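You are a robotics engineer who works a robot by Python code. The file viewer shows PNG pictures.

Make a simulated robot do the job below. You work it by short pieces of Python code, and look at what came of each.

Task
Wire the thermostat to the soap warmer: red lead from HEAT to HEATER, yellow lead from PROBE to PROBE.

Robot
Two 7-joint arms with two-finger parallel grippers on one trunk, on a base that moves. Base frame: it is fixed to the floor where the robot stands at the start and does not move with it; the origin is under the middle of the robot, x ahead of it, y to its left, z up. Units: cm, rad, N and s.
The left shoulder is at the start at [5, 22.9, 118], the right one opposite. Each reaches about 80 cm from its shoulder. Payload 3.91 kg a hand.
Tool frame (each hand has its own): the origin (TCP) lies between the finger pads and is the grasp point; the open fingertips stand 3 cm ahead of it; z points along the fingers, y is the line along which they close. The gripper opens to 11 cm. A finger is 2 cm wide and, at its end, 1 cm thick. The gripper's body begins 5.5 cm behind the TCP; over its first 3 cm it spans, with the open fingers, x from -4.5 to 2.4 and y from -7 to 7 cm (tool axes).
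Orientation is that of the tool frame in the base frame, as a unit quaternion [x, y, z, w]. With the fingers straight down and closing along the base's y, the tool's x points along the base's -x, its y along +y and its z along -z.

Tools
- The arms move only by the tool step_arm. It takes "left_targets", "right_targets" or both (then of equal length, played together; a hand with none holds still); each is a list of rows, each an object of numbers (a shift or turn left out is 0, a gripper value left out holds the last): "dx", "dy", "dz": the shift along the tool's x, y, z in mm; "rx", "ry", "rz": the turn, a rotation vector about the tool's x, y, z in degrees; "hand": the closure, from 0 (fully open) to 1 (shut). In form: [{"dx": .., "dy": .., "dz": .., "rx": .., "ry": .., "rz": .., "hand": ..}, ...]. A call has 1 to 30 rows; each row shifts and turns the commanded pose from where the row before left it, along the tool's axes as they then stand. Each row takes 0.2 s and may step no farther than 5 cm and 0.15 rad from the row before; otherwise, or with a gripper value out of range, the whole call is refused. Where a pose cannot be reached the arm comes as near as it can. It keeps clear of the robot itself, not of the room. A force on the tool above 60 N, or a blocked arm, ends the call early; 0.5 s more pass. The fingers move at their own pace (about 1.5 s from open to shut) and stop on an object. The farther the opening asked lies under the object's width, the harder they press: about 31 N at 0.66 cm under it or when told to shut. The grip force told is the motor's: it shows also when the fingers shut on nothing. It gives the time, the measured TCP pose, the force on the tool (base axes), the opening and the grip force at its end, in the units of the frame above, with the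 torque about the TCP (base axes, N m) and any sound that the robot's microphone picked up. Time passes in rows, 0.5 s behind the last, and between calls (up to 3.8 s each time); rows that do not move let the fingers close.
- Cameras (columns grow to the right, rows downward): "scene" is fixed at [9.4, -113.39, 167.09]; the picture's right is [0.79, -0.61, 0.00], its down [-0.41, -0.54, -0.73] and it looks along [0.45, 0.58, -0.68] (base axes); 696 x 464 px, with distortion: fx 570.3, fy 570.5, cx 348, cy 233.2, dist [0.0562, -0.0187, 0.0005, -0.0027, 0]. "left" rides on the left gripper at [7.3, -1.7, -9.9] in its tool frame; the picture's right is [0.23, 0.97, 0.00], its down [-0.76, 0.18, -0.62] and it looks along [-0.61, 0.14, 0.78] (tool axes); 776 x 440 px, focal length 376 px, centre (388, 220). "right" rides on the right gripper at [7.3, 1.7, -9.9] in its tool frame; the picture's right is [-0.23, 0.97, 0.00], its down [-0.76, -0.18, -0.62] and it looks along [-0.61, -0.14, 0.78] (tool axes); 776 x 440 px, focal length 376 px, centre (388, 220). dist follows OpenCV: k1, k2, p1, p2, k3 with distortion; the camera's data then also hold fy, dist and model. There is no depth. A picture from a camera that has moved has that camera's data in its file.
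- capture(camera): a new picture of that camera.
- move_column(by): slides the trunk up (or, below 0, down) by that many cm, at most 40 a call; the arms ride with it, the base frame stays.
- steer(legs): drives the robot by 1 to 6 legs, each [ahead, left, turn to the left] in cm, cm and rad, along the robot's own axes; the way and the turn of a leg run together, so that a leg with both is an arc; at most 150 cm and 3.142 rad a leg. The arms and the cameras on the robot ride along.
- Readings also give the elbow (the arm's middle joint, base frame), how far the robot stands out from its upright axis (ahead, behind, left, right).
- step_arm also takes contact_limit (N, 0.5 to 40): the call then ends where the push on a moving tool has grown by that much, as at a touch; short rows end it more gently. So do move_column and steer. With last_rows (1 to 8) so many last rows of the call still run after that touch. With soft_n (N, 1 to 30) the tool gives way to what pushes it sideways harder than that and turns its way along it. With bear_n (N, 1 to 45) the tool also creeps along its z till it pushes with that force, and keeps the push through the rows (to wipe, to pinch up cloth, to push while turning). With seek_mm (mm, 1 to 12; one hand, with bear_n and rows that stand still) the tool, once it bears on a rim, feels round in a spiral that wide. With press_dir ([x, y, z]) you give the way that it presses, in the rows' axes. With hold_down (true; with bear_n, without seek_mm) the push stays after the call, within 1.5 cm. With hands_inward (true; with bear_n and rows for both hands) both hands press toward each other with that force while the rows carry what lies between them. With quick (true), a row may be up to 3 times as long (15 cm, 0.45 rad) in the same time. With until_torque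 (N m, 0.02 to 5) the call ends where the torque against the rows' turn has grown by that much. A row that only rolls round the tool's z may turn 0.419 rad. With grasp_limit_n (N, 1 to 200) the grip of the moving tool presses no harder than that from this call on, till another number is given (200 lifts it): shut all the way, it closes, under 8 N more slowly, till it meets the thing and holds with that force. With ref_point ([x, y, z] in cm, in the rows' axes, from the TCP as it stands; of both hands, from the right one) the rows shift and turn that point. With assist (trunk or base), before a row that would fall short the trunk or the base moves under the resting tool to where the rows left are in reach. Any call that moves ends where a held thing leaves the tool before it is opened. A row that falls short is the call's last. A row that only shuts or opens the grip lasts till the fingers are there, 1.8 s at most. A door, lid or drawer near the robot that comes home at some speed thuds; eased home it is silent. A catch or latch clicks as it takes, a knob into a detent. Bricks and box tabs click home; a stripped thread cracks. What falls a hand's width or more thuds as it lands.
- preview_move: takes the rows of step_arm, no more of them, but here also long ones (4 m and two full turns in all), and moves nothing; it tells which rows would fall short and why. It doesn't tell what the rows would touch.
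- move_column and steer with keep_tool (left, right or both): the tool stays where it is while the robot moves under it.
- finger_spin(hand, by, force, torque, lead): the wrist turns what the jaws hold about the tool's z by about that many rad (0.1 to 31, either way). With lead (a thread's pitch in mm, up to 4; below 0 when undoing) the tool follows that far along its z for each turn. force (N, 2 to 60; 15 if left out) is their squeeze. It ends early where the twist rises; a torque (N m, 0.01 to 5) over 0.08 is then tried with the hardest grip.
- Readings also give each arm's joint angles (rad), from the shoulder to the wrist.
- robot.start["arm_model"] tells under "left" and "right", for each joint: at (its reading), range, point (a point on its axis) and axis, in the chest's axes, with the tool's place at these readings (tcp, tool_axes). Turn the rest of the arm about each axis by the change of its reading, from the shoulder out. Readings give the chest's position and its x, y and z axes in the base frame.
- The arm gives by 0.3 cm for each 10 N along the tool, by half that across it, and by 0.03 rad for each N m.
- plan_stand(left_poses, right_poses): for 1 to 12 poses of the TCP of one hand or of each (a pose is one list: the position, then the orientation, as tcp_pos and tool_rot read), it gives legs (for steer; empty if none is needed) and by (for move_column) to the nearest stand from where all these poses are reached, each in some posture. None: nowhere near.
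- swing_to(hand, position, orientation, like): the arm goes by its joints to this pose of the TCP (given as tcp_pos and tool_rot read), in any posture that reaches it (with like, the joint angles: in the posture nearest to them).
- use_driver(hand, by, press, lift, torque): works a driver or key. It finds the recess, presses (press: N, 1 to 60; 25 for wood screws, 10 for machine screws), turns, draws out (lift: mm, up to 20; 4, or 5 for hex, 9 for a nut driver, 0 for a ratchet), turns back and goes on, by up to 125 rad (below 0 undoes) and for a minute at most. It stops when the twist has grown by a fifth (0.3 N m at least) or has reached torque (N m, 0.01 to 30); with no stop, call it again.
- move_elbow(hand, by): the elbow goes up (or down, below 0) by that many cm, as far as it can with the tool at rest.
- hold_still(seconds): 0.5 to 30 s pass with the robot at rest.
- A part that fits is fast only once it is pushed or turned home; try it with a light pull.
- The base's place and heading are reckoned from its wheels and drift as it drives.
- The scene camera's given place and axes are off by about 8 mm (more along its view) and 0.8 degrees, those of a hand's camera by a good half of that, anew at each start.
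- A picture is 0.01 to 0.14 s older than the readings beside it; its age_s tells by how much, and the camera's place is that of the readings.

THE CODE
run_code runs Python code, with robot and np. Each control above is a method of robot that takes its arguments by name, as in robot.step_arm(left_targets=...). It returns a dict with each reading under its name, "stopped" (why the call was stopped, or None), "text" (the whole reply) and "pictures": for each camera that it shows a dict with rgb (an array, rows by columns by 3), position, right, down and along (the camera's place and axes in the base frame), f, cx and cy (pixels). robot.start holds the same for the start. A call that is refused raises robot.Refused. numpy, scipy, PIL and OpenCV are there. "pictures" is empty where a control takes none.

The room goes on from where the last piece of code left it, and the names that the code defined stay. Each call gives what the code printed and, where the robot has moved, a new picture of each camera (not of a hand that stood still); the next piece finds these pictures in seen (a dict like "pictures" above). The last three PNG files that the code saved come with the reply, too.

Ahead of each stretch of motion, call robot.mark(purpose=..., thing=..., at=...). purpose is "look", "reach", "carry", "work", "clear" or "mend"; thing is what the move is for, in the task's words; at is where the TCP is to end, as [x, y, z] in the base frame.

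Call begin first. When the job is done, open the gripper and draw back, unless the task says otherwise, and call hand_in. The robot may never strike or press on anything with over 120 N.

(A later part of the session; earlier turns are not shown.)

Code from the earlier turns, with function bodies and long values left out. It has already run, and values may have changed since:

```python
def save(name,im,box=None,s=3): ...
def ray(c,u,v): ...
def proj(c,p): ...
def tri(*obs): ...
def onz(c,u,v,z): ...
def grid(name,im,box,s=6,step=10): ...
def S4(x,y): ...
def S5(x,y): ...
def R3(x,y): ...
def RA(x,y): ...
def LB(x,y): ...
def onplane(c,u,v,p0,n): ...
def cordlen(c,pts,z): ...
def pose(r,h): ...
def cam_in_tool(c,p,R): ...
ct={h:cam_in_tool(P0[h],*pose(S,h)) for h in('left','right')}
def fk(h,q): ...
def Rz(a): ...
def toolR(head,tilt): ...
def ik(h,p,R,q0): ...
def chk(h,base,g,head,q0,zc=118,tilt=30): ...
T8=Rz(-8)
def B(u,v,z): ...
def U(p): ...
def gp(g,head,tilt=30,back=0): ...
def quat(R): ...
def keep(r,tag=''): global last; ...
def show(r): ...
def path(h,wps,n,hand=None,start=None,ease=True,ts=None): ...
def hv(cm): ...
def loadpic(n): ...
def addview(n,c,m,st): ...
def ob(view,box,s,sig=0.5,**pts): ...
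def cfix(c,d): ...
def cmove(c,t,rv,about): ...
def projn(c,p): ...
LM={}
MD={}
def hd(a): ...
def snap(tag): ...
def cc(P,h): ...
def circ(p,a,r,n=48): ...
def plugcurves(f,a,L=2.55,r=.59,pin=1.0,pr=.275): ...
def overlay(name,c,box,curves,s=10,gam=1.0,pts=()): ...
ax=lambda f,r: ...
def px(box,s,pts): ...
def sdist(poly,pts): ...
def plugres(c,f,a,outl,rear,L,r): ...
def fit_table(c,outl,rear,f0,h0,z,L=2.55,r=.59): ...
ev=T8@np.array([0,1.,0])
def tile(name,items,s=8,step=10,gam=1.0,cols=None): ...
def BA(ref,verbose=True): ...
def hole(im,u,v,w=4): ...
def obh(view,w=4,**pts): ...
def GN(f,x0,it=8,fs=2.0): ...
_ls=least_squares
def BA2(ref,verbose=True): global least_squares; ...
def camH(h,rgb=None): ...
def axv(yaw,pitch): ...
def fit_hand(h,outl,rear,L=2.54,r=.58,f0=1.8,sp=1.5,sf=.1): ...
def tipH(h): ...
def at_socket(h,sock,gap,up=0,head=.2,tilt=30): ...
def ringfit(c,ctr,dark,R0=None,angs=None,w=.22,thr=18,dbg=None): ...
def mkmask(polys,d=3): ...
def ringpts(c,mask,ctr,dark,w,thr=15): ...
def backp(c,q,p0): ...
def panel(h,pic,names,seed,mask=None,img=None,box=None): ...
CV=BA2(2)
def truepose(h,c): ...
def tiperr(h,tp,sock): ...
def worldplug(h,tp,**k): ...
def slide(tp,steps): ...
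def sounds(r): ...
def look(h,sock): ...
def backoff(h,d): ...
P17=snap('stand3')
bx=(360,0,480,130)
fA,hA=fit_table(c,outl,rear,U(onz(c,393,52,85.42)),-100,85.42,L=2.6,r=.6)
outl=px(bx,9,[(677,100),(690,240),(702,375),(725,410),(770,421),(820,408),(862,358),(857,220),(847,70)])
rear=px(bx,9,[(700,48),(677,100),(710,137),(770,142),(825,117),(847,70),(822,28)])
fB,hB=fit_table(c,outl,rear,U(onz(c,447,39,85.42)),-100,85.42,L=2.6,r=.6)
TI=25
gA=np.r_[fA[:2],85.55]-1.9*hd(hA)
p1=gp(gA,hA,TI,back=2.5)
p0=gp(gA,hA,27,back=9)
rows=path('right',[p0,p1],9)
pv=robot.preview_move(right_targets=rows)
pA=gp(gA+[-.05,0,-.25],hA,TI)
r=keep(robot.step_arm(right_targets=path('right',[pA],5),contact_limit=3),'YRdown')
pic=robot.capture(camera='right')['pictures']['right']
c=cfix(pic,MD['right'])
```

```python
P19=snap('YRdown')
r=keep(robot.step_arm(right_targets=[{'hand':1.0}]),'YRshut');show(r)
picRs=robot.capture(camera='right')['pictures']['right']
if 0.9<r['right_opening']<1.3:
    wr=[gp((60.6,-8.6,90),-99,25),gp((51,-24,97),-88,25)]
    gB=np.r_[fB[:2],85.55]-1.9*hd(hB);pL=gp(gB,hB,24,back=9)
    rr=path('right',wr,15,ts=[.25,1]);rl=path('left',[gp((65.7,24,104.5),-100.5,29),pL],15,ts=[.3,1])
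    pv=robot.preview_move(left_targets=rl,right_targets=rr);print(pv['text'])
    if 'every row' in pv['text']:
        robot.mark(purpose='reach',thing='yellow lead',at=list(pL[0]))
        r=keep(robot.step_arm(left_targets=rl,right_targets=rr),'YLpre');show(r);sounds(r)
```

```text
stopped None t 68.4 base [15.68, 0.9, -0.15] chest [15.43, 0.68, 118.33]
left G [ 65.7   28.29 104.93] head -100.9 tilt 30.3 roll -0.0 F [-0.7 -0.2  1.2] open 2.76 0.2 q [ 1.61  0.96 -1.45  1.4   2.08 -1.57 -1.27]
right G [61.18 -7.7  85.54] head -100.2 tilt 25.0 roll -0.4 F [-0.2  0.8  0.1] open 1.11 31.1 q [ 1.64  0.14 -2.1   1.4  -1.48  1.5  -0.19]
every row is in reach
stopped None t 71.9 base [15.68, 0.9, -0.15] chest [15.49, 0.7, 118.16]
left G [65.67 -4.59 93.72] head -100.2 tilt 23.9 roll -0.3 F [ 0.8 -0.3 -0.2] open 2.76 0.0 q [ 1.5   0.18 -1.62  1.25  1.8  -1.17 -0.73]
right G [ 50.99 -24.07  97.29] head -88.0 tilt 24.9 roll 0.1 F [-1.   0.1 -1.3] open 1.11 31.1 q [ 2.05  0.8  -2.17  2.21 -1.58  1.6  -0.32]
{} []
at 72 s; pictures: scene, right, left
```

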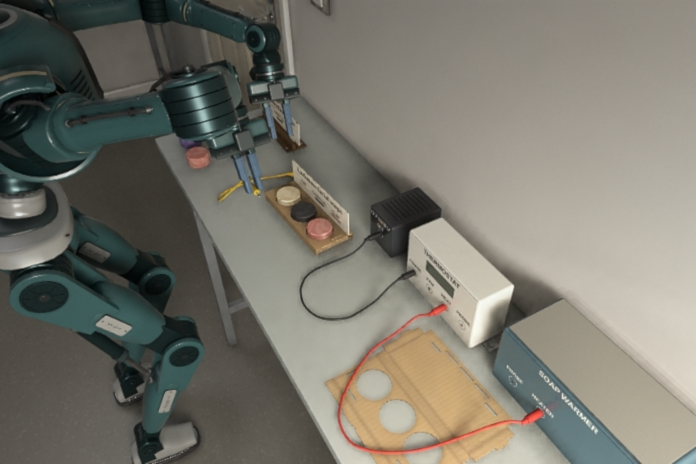

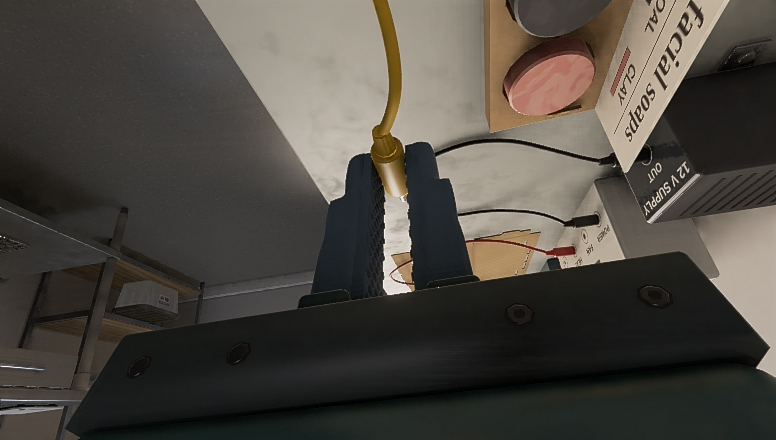

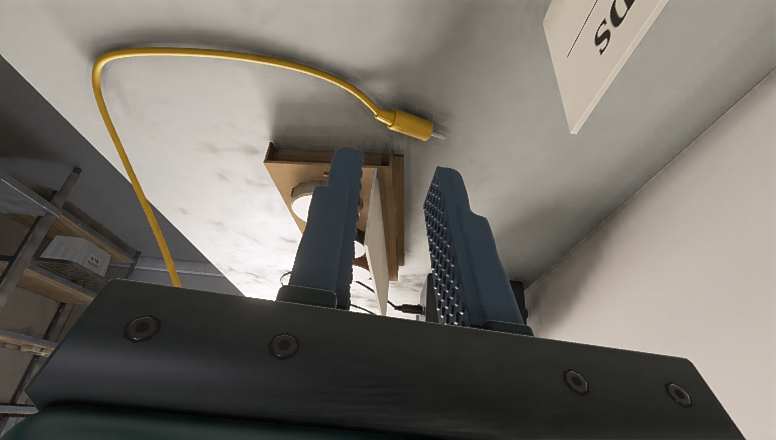

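```python
P20=snap('YLpre');c=cc(P20,'left')
grid('a.png',c['rgb'],(350,90,470,200),9)
grid('b.png',c['rgb'],(240,120,440,330),5)
```

```text
at 72 s; pictures: a.png, b.png
```

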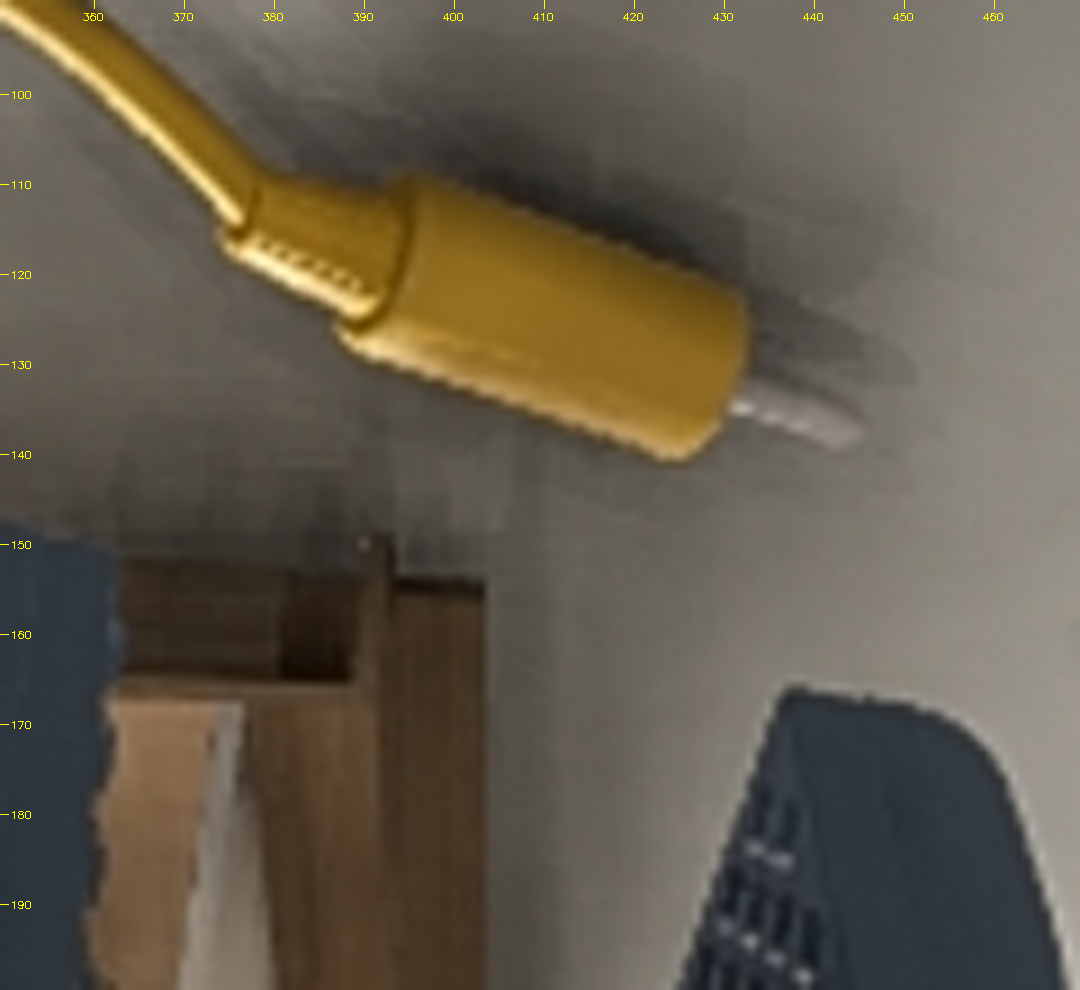

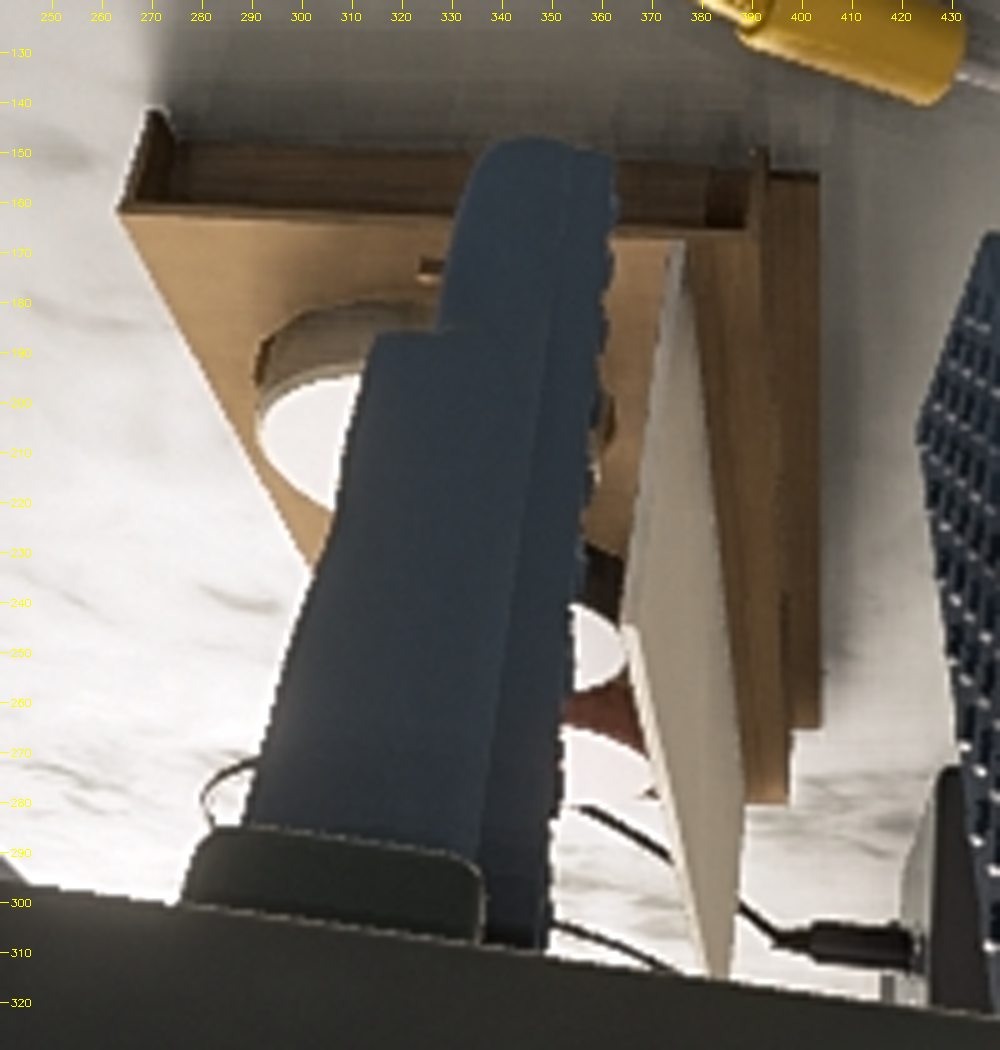

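```python
bx=(350,90,470,200)
outl=px(bx,9,[(415,172),(520,208),(620,243),(730,285),(750,325),(742,380),(715,435),(680,462),(560,420),(440,378),(345,345),(332,325)])
rear=px(bx,9,[(416,200),(407,265),(380,318),(348,342),(332,325),(398,180)])
fB,hB=fit_table(c,outl,rear,U(onz(c,428,131,85.45)),-20,85.45,L=2.6,r=.6)
print('tip',U(onz(c,445.7,138.5,85.45)))
D=dict(dL=onz(c,264,162.3,86.6),dLb=onz(c,270.5,141.5,84.85),backb=onz(c,391.5,148.5,84.85),flap=onz(c,403.7,154,84.9),sLb=onz(c,375,168,86.7),sL=onz(c,365.5,245,92.45),s2R=onz(c,574,134,92.9))
print({k:U(v) for k,v in D.items()})
gB=np.r_[fB[:2],85.5]-1.9*hd(hB);print(gB)
for ti in(24,20):
  for dh in(0,-8):
    p,R=gp(gB,hB+dh,ti)
    sign=[D['sL']+t*(LM['sR']-LM['sL'])/22.4 for t in(0,1.5,3,5)]
    print(ti,dh,'sign top in tool',[(R.T@(q-p)).round(1).tolist() for q in sign],'back corner',(R.T@(D['backb']+[0,0,1.7]-p)).round(1),'flap',(R.T@(D['flap']-p)).round(1),'s2R',(R.T@(D['s2R']-p)).round(1),'cam',U(p+R@[7.3,-2.1,-9.9]))
cl=cfix(ct['left'],MD['left']);ex=np.array([1.,0,0]);ez=np.array([0,0,1.])
print('carrier',[onplane(cl,u,v,[1.2,0,0],ex) for u,v in[(282,285),(336,293),(276,300)]],'finger',[onplane(cl,u,v,[.9,0,0],ex) for u,v in[(332,160),(314,187),(289,283)]])
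print('body edge',[onplane(cl,u,v,[2.4,0,0],ex) for u,v in[(108,280),(687,358),(25,390),(740,440)]])
```

```text
front [ 67.52 -11.13  85.45] head -21.3 L 2.54 r 0.624 rms 0.46
tip [ 68.66 -11.59  85.45]
{'dL': array([ 56.45, -14.35,  86.6 ]), 'dLb': array([ 56.53, -14.2 ,  84.85]), 'backb': array([ 65.2 , -13.79,  84.85]), 'flap': array([ 66.1 , -14.22,  84.9 ]), 'sLb': array([ 64.24, -13.72,  86.7 ]), 'sL': array([ 64.25, -13.74,  92.45]), 's2R': array([71.5 , -2.37, 92.9 ])}
[ 65.74695689 -10.44301294  85.5       ]
24 0 sign top in tool [[-2.1, -3.6, -3.9], [-2.7, -5.0, -3.7], [-3.3, -6.3, -3.4], [-4.1, -8.2, -3.1]] back corner [-0.6 -3.3  1.8] flap [-0.8 -3.4  3.7] s2R [-4.7  9.6 -3.3] cam [54.5  -8.3  94.06]
24 -8 sign top in tool [[-2.6, -3.6, -3.7], [-3.4, -4.9, -3.4], [-4.1, -6.1, -3.1], [-5.1, -7.8, -2.6]] back corner [-1.  -3.2  2. ] flap [-1.2 -3.1  3.9] s2R [-3.5  9.9 -3.8] cam [54.91 -6.76 94.06]
20 0 sign top in tool [[-1.7, -3.6, -4.1], [-2.3, -5.0, -3.9], [-2.9, -6.3, -3.7], [-3.7, -8.2, -3.4]] back corner [-0.5 -3.3  1.8] flap [-0.9 -3.4  3.6] s2R [-4.3  9.6 -3.6] cam [55.08 -8.53 94.83]
20 -8 sign top in tool [[-2.2, -3.6, -3.9], [-2.9, -4.9, -3.7], [-3.7, -6.1, -3.4], [-4.8, -7.8, -3.0]] back corner [-1.  -3.2  1.9] flap [-1.3 -3.1  3.8] s2R [-3.   9.9 -4.1] cam [55.45 -7.07 94.83]
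carrier [array([ 1.2 , -2.89, -4.14]), array([ 1.2 , -1.73, -4.14]), array([ 1.2 , -2.92, -4.55])] finger [array([ 0.9 , -2.49,  1.99]), array([ 0.9 , -2.83,  0.15]), array([ 0.9 , -2.79, -3.79])]
body edge [array([ 2.4 , -5.31, -5.58]), array([ 2.4 ,  5.19, -5.48]), array([ 2.4 , -5.27, -7.33]), array([ 2.4 ,  5.1 , -6.98])]
at 72 s; pictures: none, as the robot has not moved
```

```python
pL=gp(gB,hB,24,back=6.5);pR=gp((53,-26,98),-20,25)
rl=path('left',[pL],13,hand=hv(2.3));rr=path('right',[pR],13)
pv=robot.preview_move(left_targets=rl,right_targets=rr);print(pv['text'])
if 'every row' in pv['text']:
    robot.mark(purpose='reach',thing='yellow lead',at=list(gp(gB,hB,24)[0]))
    r=keep(robot.step_arm(left_targets=rl,right_targets=rr),'YLpre2');show(r);sounds(r)
    pic=robot.capture(camera='left')['pictures']['left'];c=cfix(pic,MD['left'])
    overlay('a.png',c,(340,50,460,170),plugcurves(B(*fB),T8@hd(hB),L=2.6,r=.6,pin=1.3,pr=.175),9)
```

```text
every row is in reach
stopped None t 75.2 base [15.68, 0.9, -0.15] chest [15.49, 0.69, 118.13]
left G [63.27 -9.66 91.47] head -20.9 tilt 24.5 roll 0.2 F [-0.6  0.3 -0.3] open 2.25 0.1 q [ 1.61 -0.04 -1.84  1.46  1.22 -1.16  1.28]
right G [ 53.09 -26.04  97.7 ] head -20.0 tilt 25.1 roll -0.2 F [-0.2  0.4  0.3] open 1.11 30.8 q [ 2.07  1.23 -2.14  2.43 -1.98  1.37 -1.57]
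{} []
at 75 s; pictures: scene, right, left, a.png
```

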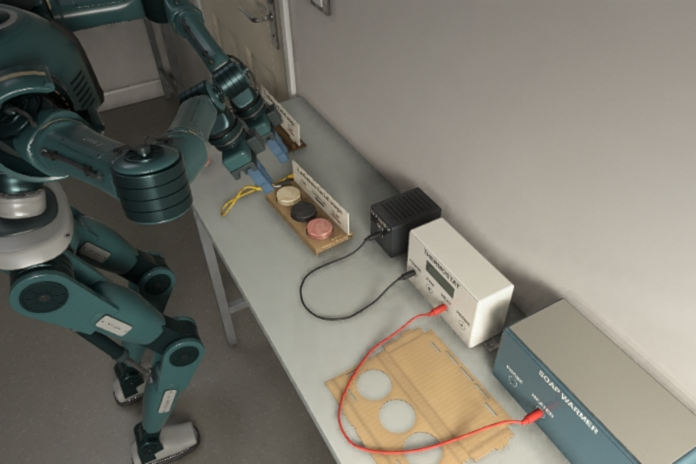

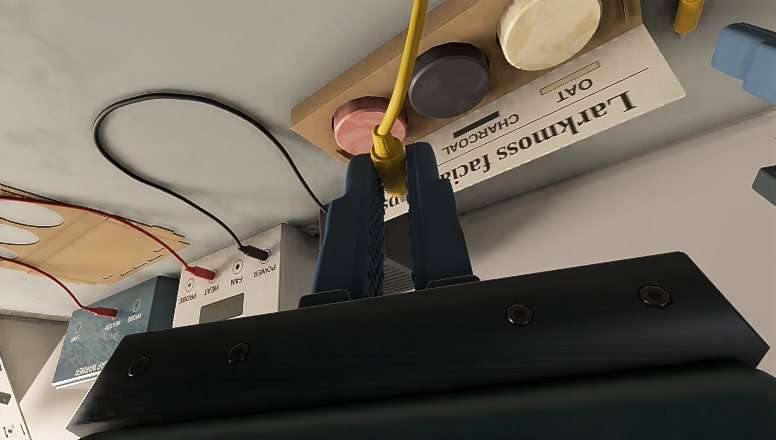

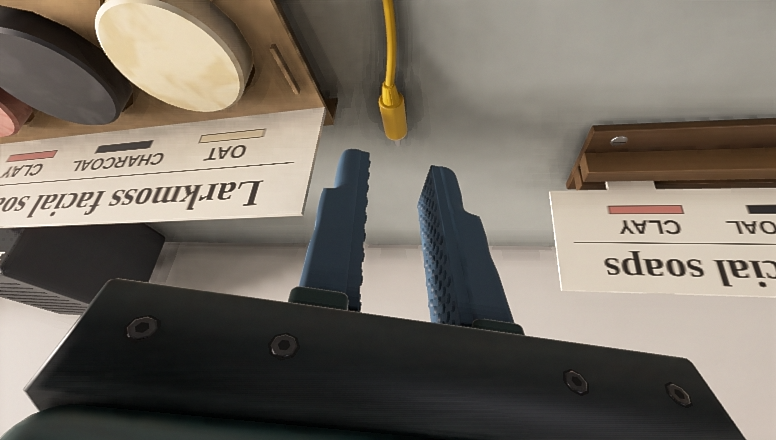

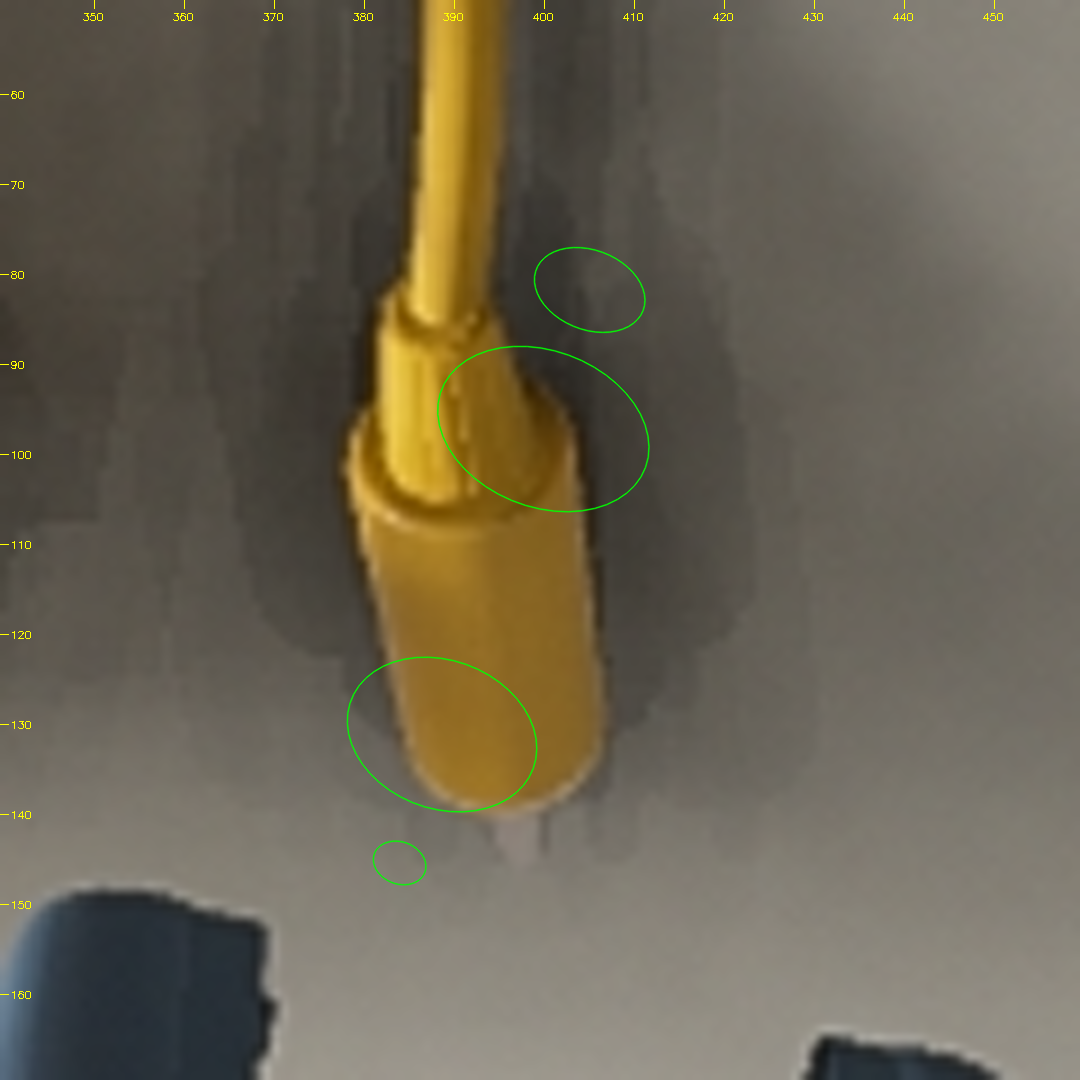

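```python
P21=snap('YLpre2');c=cc(P21,'left');bx=(340,50,460,170)
outl=px(bx,9,[(346,465),(370,580),(392,680),(412,760),(445,798),(500,815),(560,803),(598,765),(606,715),(594,590),(578,450),(555,392)])
rear=px(bx,9,[(370,405),(346,465),(380,520),(450,542),(530,525),(578,465),(555,392)])
fB,hB=fit_table(c,outl,rear,U(onz(c,396,131,85.45)),-3,85.45,L=2.6,r=.6)
D=dict(backb=onz(c,337.5,97,84.85),sLb=onz(c,325,107,86.7),sL=onz(c,303,215,92.45),s2R=onz(c,561,290,92.9),s2Rb=onz(c,550,191,87.1),base2=onz(c,566,187,86.9))
print({k:U(v) for k,v in D.items()})
gB=np.r_[fB[:2],85.5]-1.9*hd(hB);print(gB)
p,R=gp(gB,hB,24)
print('sign top in tool',[(R.T@(D['sL']+t*(LM['sR']-LM['sL'])/22.4-p)).round(1).tolist() for t in(0,1.5,3,5)],'back corner',(R.T@(D['backb']+[0,0,1.7]-p)).round(1),'s2R',(R.T@(D['s2R']-p)).round(1),'cam',U(p+R@[7.3,-2.1,-9.9]))
```

```text
front [ 67.54 -10.73  85.45] head -1.7 L 2.29 r 0.647 rms 0.44
{'backb': array([ 65.37, -13.61,  84.85]), 'sLb': array([ 64.23, -13.62,  86.7 ]), 'sL': array([ 64.5 , -13.68,  92.45]), 's2R': array([71.7 , -2.12, 92.9 ]), 's2Rb': array([71.28, -2.11, 87.1 ]), 'base2': array([71.18, -1.24, 86.9 ])}
[ 65.64243506 -10.67287825  85.5       ]
sign top in tool [[-1.4, -3.0, -4.3], [-1.5, -4.5, -4.2], [-1.6, -6.0, -4.2], [-1.8, -8.0, -4.1]] back corner [ 0.2 -2.9  1.5] s2R [-7.8  8.7 -1.9] cam [ 54.33 -12.44  94.06]
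at 75 s; pictures: none, as the robot has not moved
```

```python
grid('a.png',P21['right']['rgb'],(650,0,730,60),12)
grid('b.png',P21['scene']['rgb'],(215,150,315,225),10)
def fit_free(views,f0,h0,L=2.6,r=.6):
    def f(x):
        return np.concatenate([plugres(c,B(*x[:3]),T8@axv(x[3]*20,x[4]*20),o,re,L,r) for c,o,re in views])
    x0=np.array([*f0,h0/20,0]);s=_ls(lambda d:f(x0+d-1),np.ones(5),diff_step=3e-3);x=x0+s.x-1
    print('front',x[:3].round(2),'head %.1f pitch %.1f rms %.2f'%(x[3]*20,x[4]*20,np.sqrt(np.mean(s.fun**2))));return x[:3],x[3]*20,x[4]*20
fit_free([(c,outl,rear)],fB,hB)
```

```text
front [ 66.97 -10.61  85.93] head -3.2 pitch -8.4 rms 0.25
at 75 s; pictures: a.png, b.png
```

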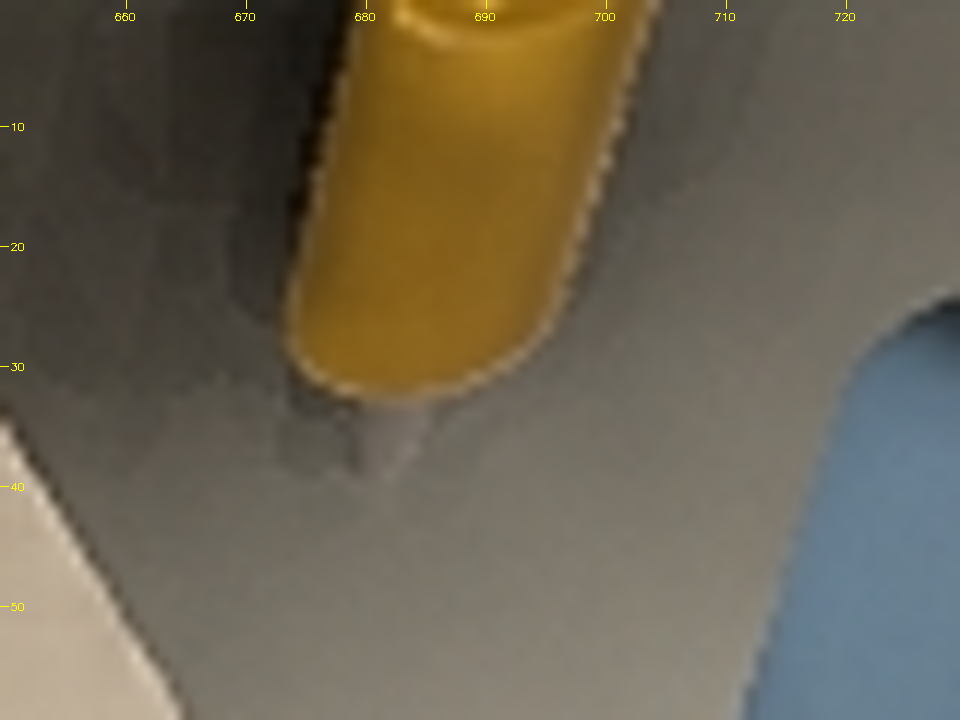

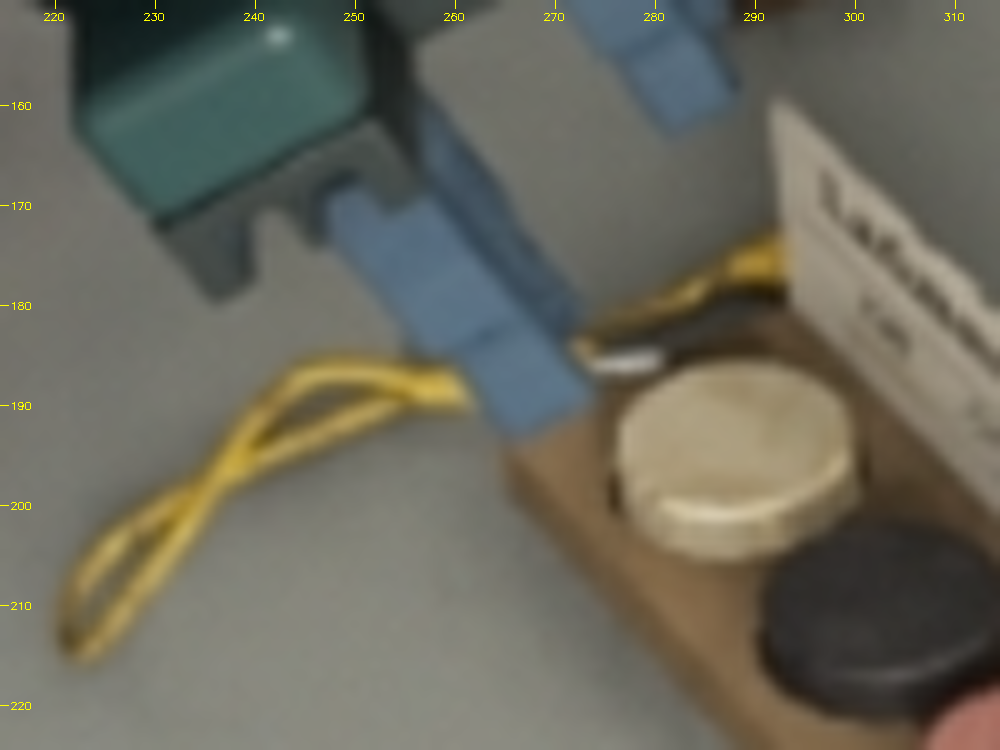

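```python
cr=cc(P21,'right');bxr_=(650,0,730,60)
oRr=px(bxr_,12,[(348,10),(322,150),(292,280),(286,335),(315,385),(380,402),(460,390),(530,350),(565,295),(605,170),(655,20)])
f2,h2,pt2=fit_free([(c,outl,rear),(cr,oRr,[])],[67.3,-10.6,85.6],-3)
print('tip',tri((c,397.3+.5,145.5+.5),(cr,681+.5,39.7+.5)),U(tri((c,397.8,146),(cr,681.5,40.2))[0]))
print('sign corner by both',U(tri((c,303.5,215.5),(cr,686.5,96.5))[0]),tri((c,303.5,215.5),(cr,686.5,96.5))[1])
overlay('a.png',cr,bxr_,plugcurves(B(*f2),T8@axv(h2,pt2),L=2.6,r=.6,pin=1.3,pr=.175),10)
overlay('b.png',c,(360,70,430,155),plugcurves(B(*f2),T8@axv(h2,pt2),L=2.6,r=.6,pin=1.3,pr=.175),9)
```

```text
front [ 67.78 -10.77  85.17] head -2.5 pitch -7.0 rms 0.88
tip (array([ 66.84, -20.37,  85.17]), [0.07, 0.07]) [ 69.02 -10.87  85.17]
sign corner by both [ 64.51 -13.67  92.41] [0.05, 0.05]
at 75 s; pictures: a.png, b.png
```

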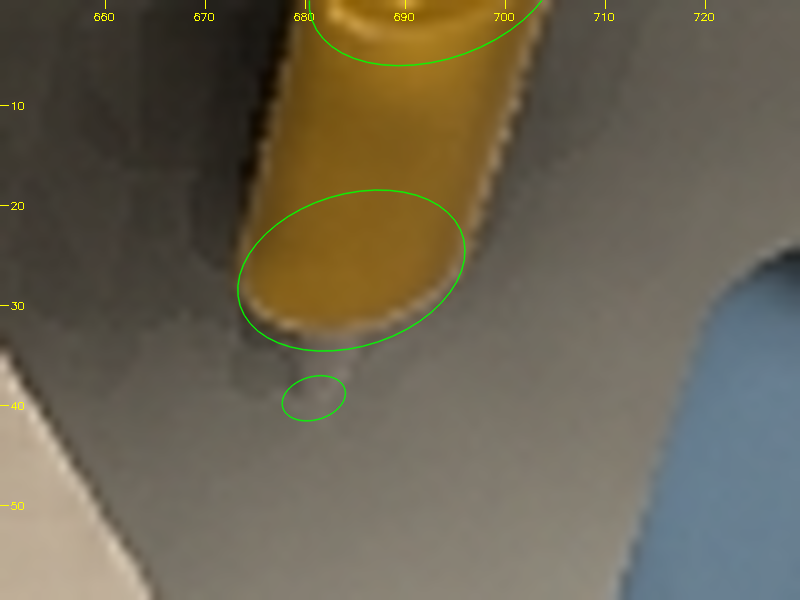

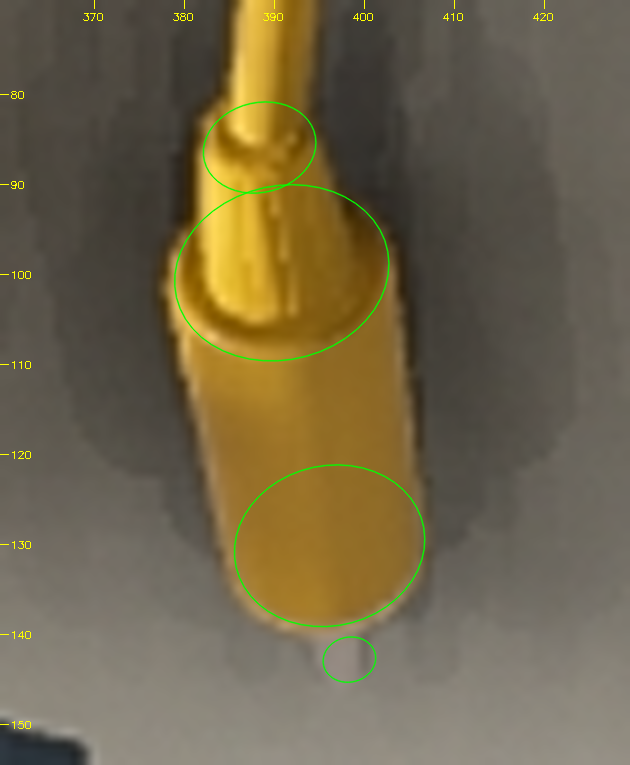

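```python
gB=np.array([67.55,-10.73,85.62])-1.9*hd(-2.5)+[0,.08,0]
pB=gp(gB,-7,25)
print('sign in tool',(pB[1].T@(B(64.5,-13.67,92.43)-pB[0])).round(2))
robot.mark(purpose='reach',thing='yellow lead',at=list(pB[0]))
r=keep(robot.step_arm(left_targets=path('left',[gp(gB,-7,25,back=3),pB],9),contact_limit=3),'YLdown');show(r);sounds(r);print(gB)
```

```text
sign in tool [-1.68 -3.22 -4.  ]
stopped None t 78.6 base [15.68, 0.9, -0.15] chest [15.5, 0.69, 118.71]
left G [ 65.78 -10.58  85.73] head -7.6 tilt 24.6 roll -0.0 F [ 0.1  0.1 -0.7] open 2.25 0.1 q [ 1.48 -0.17 -1.9   1.21  1.14 -1.15  1.44]
right G [ 53.08 -26.04  97.69] head -20.0 tilt 25.1 roll -0.2 F [0.1 0.  0.9] open 1.11 30.9 q [ 2.06  1.23 -2.15  2.42 -2.    1.36 -1.57]
{} []
[ 65.65180838 -10.56712316  85.62      ]
at 79 s; pictures: scene, left
```

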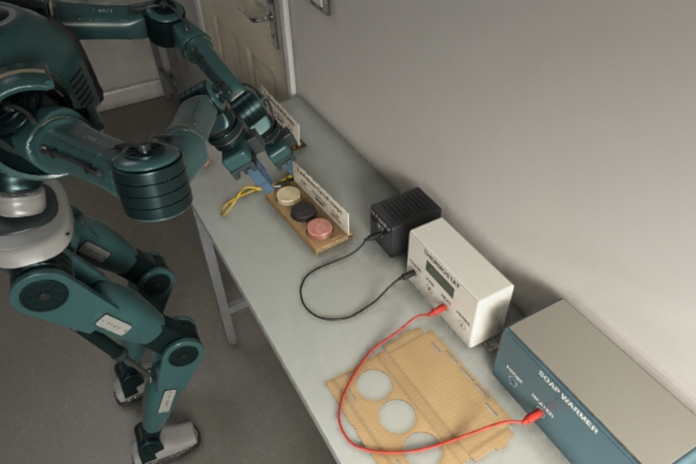

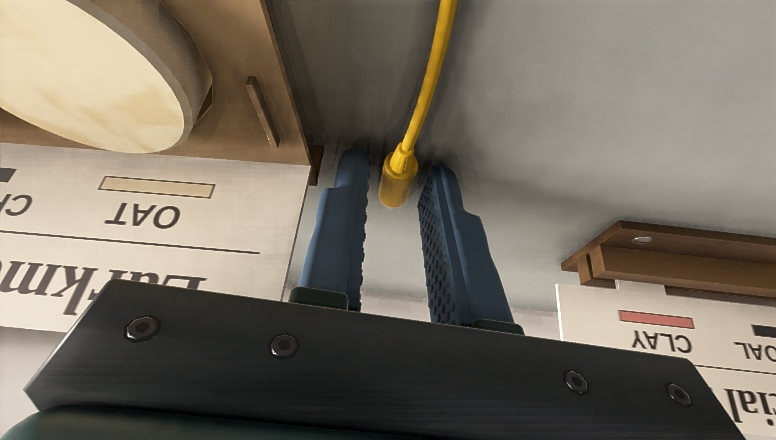

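```python
P22=snap('YLdown');c=cc(P22,'left')
overlay('a.png',c,(350,125,450,225),plugcurves(B(67.55,-10.73,85.42),T8@axv(-2.5,-7.5),L=2.6,r=.6,pin=1.3,pr=.175),10,gam=.8)
```

```text
at 79 s; pictures: a.png
```

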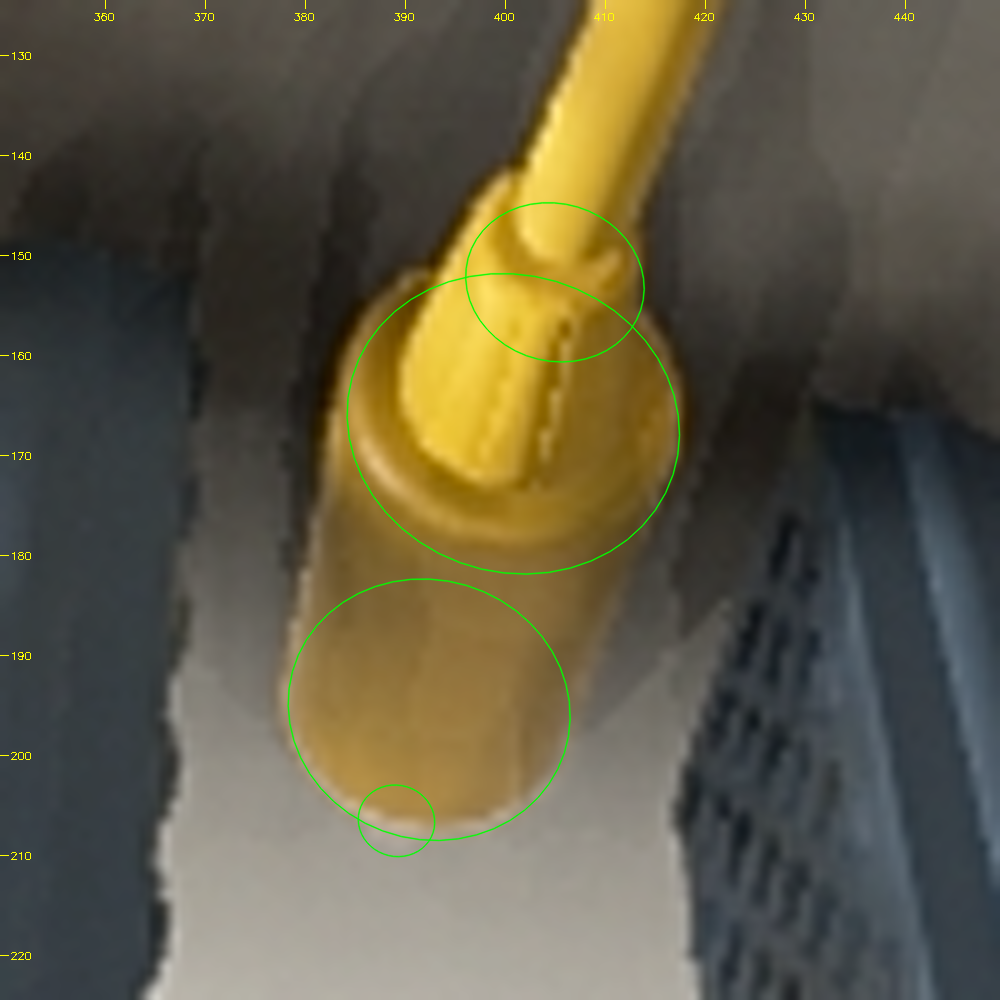

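```python
r=keep(robot.step_arm(left_targets=[{'hand':1.0}]),'YLshut');show(r)
picLs=robot.capture(camera='left')['pictures']['left']
if 0.9<r['left_opening']<1.3:
    b=backoff('left',9)
    wl=[b,gp((61.4,-4.7,108),-.6,31)];wr=[gp((55,-25.3,101),-14,25),gp((61.4,-24.2,108),-.6,25)]
    rl=path('left',wl,12,ts=[.42,1]);rr=path('right',wr,12,ts=[.42,1])
    pv=robot.preview_move(left_targets=rl,right_targets=rr);print(pv['text'])
    if 'every row' in pv['text']:
        robot.mark(purpose='carry',thing='yellow lead',at=list(wl[-1][0]))
        r=keep(robot.step_arm(left_targets=rl,right_targets=rr),'Ylift');show(r);sounds(r)
```

```text
stopped None t 79.3 base [15.68, 0.9, -0.15] chest [15.51, 0.69, 118.71]
left G [ 65.82 -10.57  85.71] head -7.2 tilt 24.7 roll -0.1 F [-0.3 -0.8 -0.2] open 1.1 31.4 q [ 1.47 -0.17 -1.9   1.2   1.14 -1.15  1.44]
right G [ 53.08 -26.04  97.69] head -20.0 tilt 25.1 roll -0.2 F [ 0.2  1.  -0.8] open 1.11 30.6 q [ 2.06  1.23 -2.15  2.42 -2.    1.36 -1.57]
every row is in reach
stopped None t 82.1 base [15.67, 0.9, -0.15] chest [15.56, 0.69, 117.8]
left G [ 61.17  -4.58 107.91] head -0.9 tilt 30.9 roll -0.3 F [0.5 1.  0.5] open 1.1 31.1 q [ 1.9   0.08 -1.62  1.7   1.35 -1.53  1.63]
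right G [ 61.25 -24.13 108.2 ] head -0.7 tilt 25.0 roll 0.0 F [0.4 1.4 0.3] open 1.11 31.6 q [ 2.2   1.09 -1.96  2.08 -1.6   1.34 -2.16]
{} []
at 82 s; pictures: scene, right, left
```

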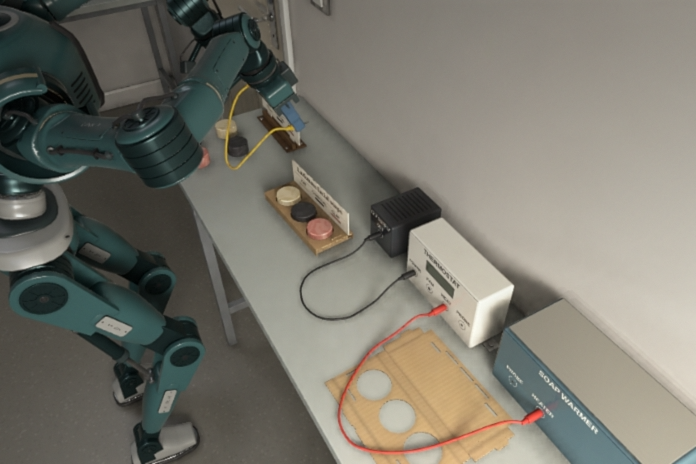

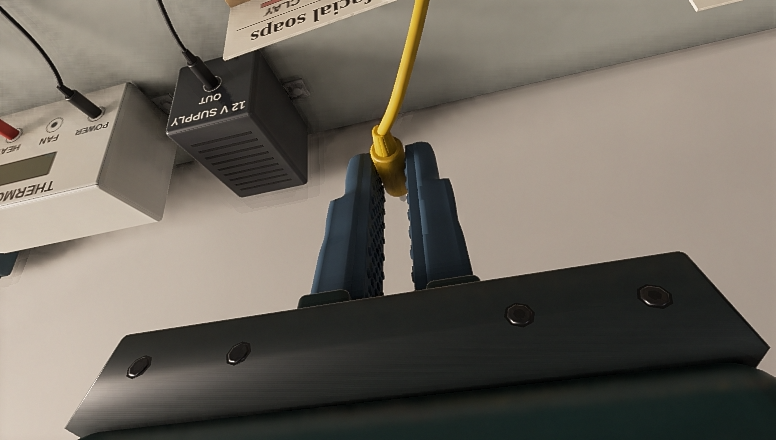

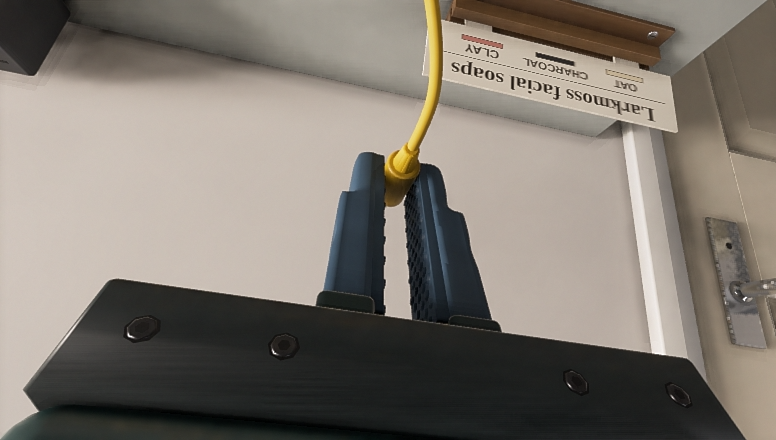

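```python
P23=snap('Ylift')
print('loop bottom',U(onplane(CV['s'],233,169,B(0,-14.5,0),ev)))
robot.mark(purpose='carry',thing='yellow lead',at=list(gp((57.8,-67.5,108),0,31)[0]))
r=keep(robot.steer(legs=[[-2.7,-63,0]]),'stand4');show(r);sounds(r)
tile('a.png',[(P23['right']['rgb'],(360,117,420,207)),(P23['left']['rgb'],(370,130,430,220))],12,gam=.8)
```

```text
loop bottom [ 50.78 -14.5   95.68]
stopped None t 88.1 base [3.43, -61.79, -0.157] chest [3.24, -61.71, 117.87]
left G [ 57.72 -68.3  107.89] head -1.1 tilt 30.9 roll -0.3 F [ 0.7 -0.5 -0.1] open 1.1 30.5 q [ 1.9   0.08 -1.62  1.69  1.35 -1.53  1.63]
right G [ 57.62 -87.89 108.07] head -0.9 tilt 24.9 roll -0.0 F [ 0.1  0.2 -0.6] open 1.11 31.4 q [ 2.2   1.09 -1.96  2.08 -1.6   1.33 -2.16]
{} []
at 88 s; pictures: scene, right, left, a.png
```

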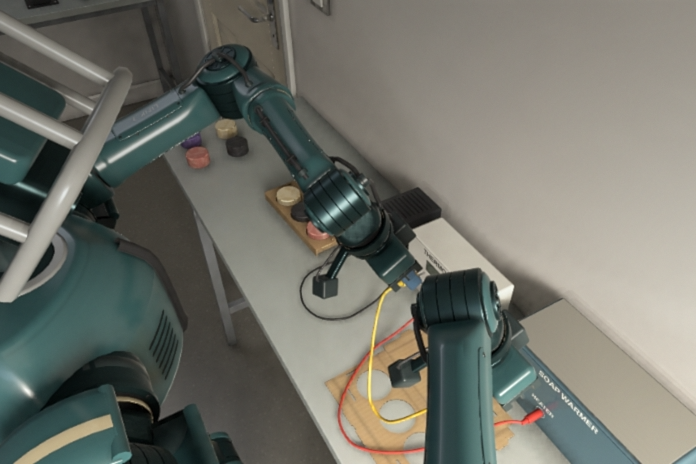

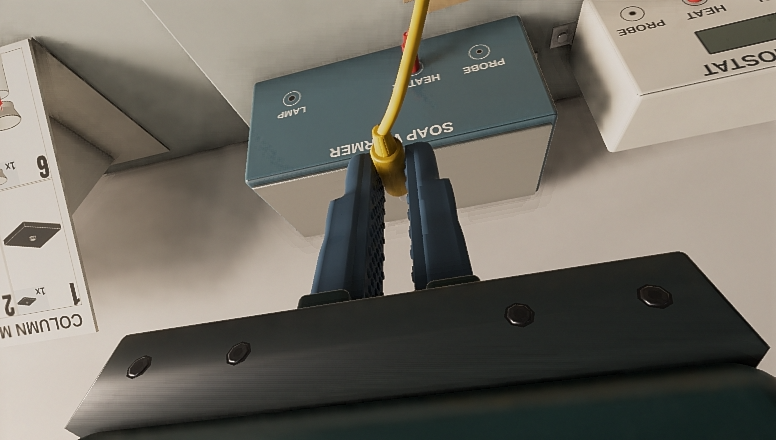

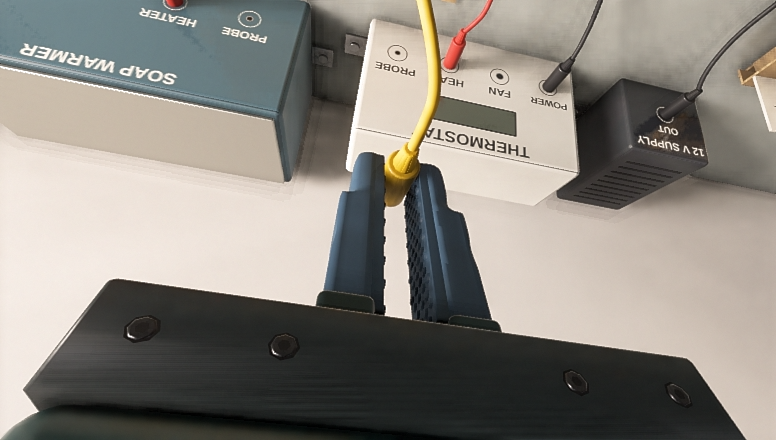

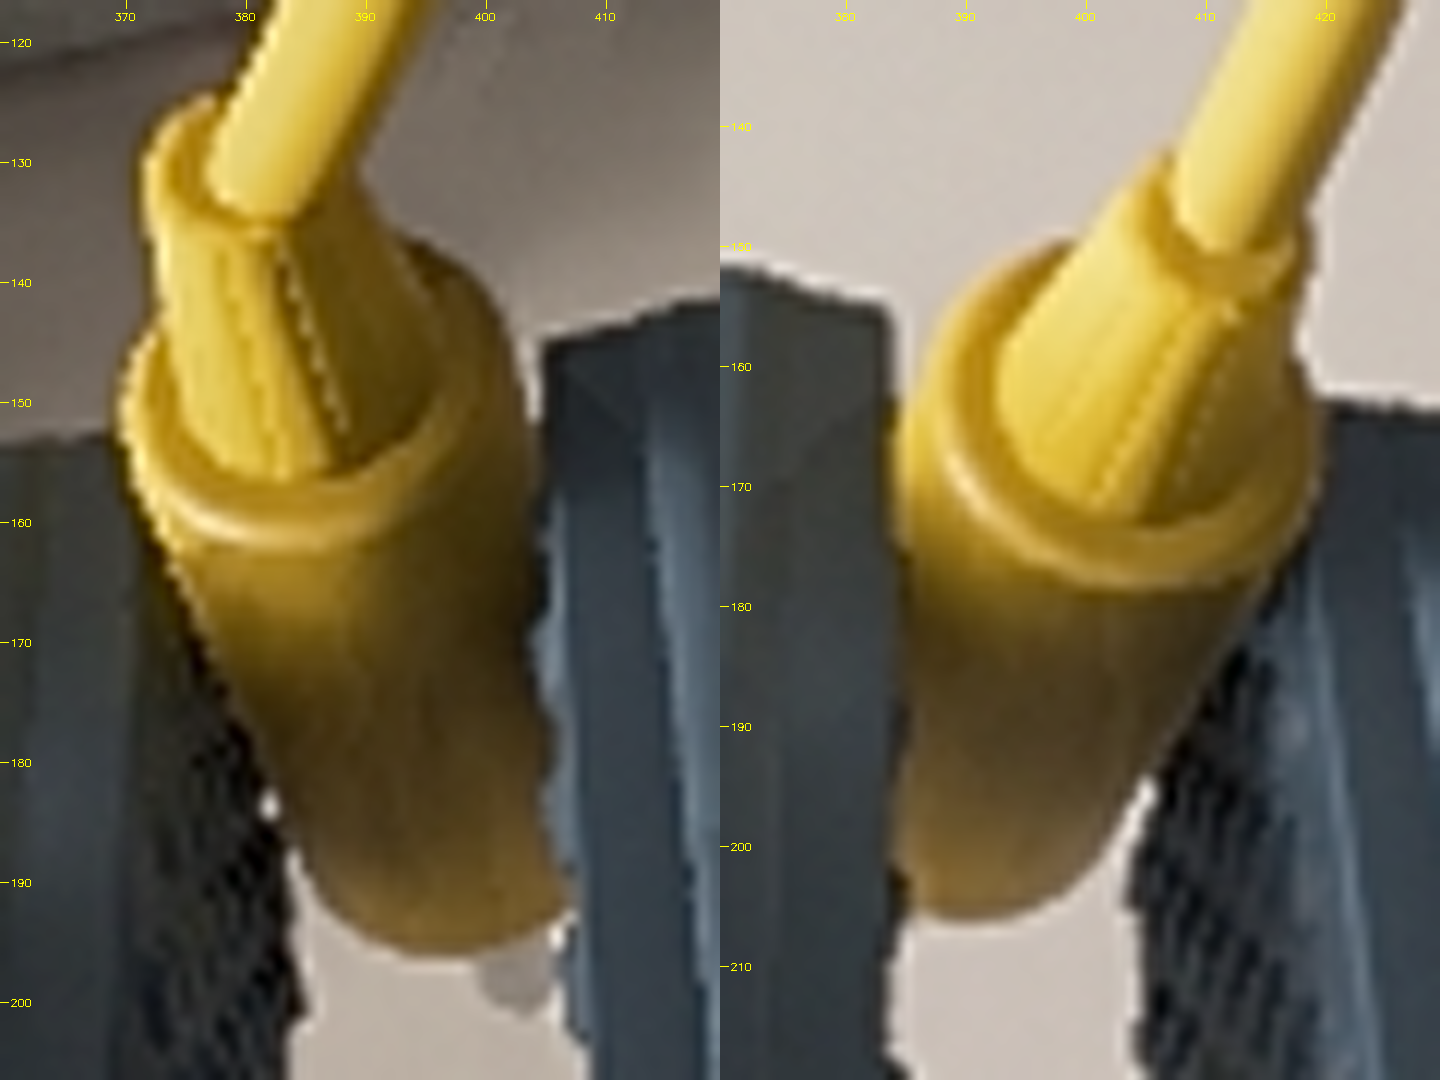

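```python
P24=snap('stand4')
bxr=(360,117,420,207);bxl=(370,130,430,220)
oR=px(bxr,12,[(118,405),(140,510),(205,650),(275,800),(310,880),(345,925),(400,952),(450,958),(510,948),(565,915),(523,360),(495,295)])
rR=px(bxr,12,[(150,315),(118,405),(150,500),(220,545),(300,555),(385,530),(495,295),(430,245)])
sh=lambda l:[(x-720,y) for x,y in l]
oL=px(bxl,12,sh([(915,914),(965,922),(1015,913),(1065,885),(1105,840),(1140,785),(1215,665),(1300,535),(1324,440),(915,375),(950,310)]))
rL=px(bxl,12,sh([(1065,242),(1005,262),(950,310),(925,440),(985,535),(1080,590),(1180,592),(1300,535),(1324,440),(1305,370)]))
def fit_hand2(h,outl,rear,f0,p0,L=2.6,r=.6,sf=.12,sp=2,sr=.012):
    c=camH(h)
    def f(x): return np.r_[plugres(c,x[:3],axv(x[3]*20,x[4]*20),outl,rear,x[5],x[6])/.4,(x[5]-L)/.02,(x[6]-r)/sr,(x[0]-f0)/sf,x[1]/.1,x[3]*20/2,(x[4]*20-p0)/sp]
    x0=np.array([f0,0,-.05,0,p0/20,L,r]);s=_ls(lambda d:f(x0+d-1),np.ones(7),diff_step=3e-3);x=x0+s.x-1
    print(h,'front',x[:3].round(3),'yaw %.1f pitch %.1f L %.2f r %.3f rms %.2f'%(x[3]*20,x[4]*20,x[5],x[6],np.sqrt(np.mean(s.fun**2))))
    return x[:3],axv(x[3]*20,x[4]*20)
IH={'right':fit_hand2('right',oR,rR,1.95,5,sf=.05),'left':fit_hand2('left',oL,rL,1.8,-2,sf=.05)}
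PIN=1.35
overlay('a.png',camH('right',P23['right']['rgb']),bxr,plugcurves(*IH['right'],L=2.6,r=.6,pin=1.2,pr=.175),9,gam=.8)
overlay('b.png',camH('left',P23['left']['rgb']),bxl,plugcurves(*IH['left'],L=2.6,r=.6,pin=1.2,pr=.175),9,gam=.8)
for h,pts in(('left',dict(TPROBE=(397,52),FAN=(499,76),WPROBE=(250,18.5))),('right',dict(TPROBE=(632,13.5),WPROBE=(479,52),LAMP=(291.5,98.5)))):
    c=cc(P24,h)
    for n,(u,v) in pts.items():
        hh=hole(c['rgb'],*hole(c['rgb'],u,v,5),5);print(h,n,np.round(hh,1),U(onz(c,hh[0]+.5,hh[1]+.5,88.65)),U(LM[n]))
```

```text
right front [ 1.936 -0.037 -0.155] yaw 0.1 pitch 4.0 L 2.60 r 0.620 rms 0.65
left front [ 1.799  0.01  -0.105] yaw -0.3 pitch -1.8 L 2.60 r 0.608 rms 0.64
left TPROBE [397.3  52.2] [ 70.65 -67.83  88.65] [ 71.22 -67.46  88.65]
left FAN [499.3  75.8] [ 70.68 -58.23  88.65] [ 71.17 -57.87  88.65]
left WPROBE [249.2  18.1] [ 70.63 -80.63  88.65] [ 71.29 -80.28  88.64]
right TPROBE [632.   12.8] [ 70.68 -67.67  88.65] [ 71.22 -67.46  88.65]
right WPROBE [478.7  51.1] [ 70.73 -80.44  88.65] [ 71.29 -80.28  88.64]
right LAMP [291.3  97.8] [ 70.82 -98.42  88.65] [ 71.34 -98.21  88.67]
at 88 s; pictures: a.png, b.png
```

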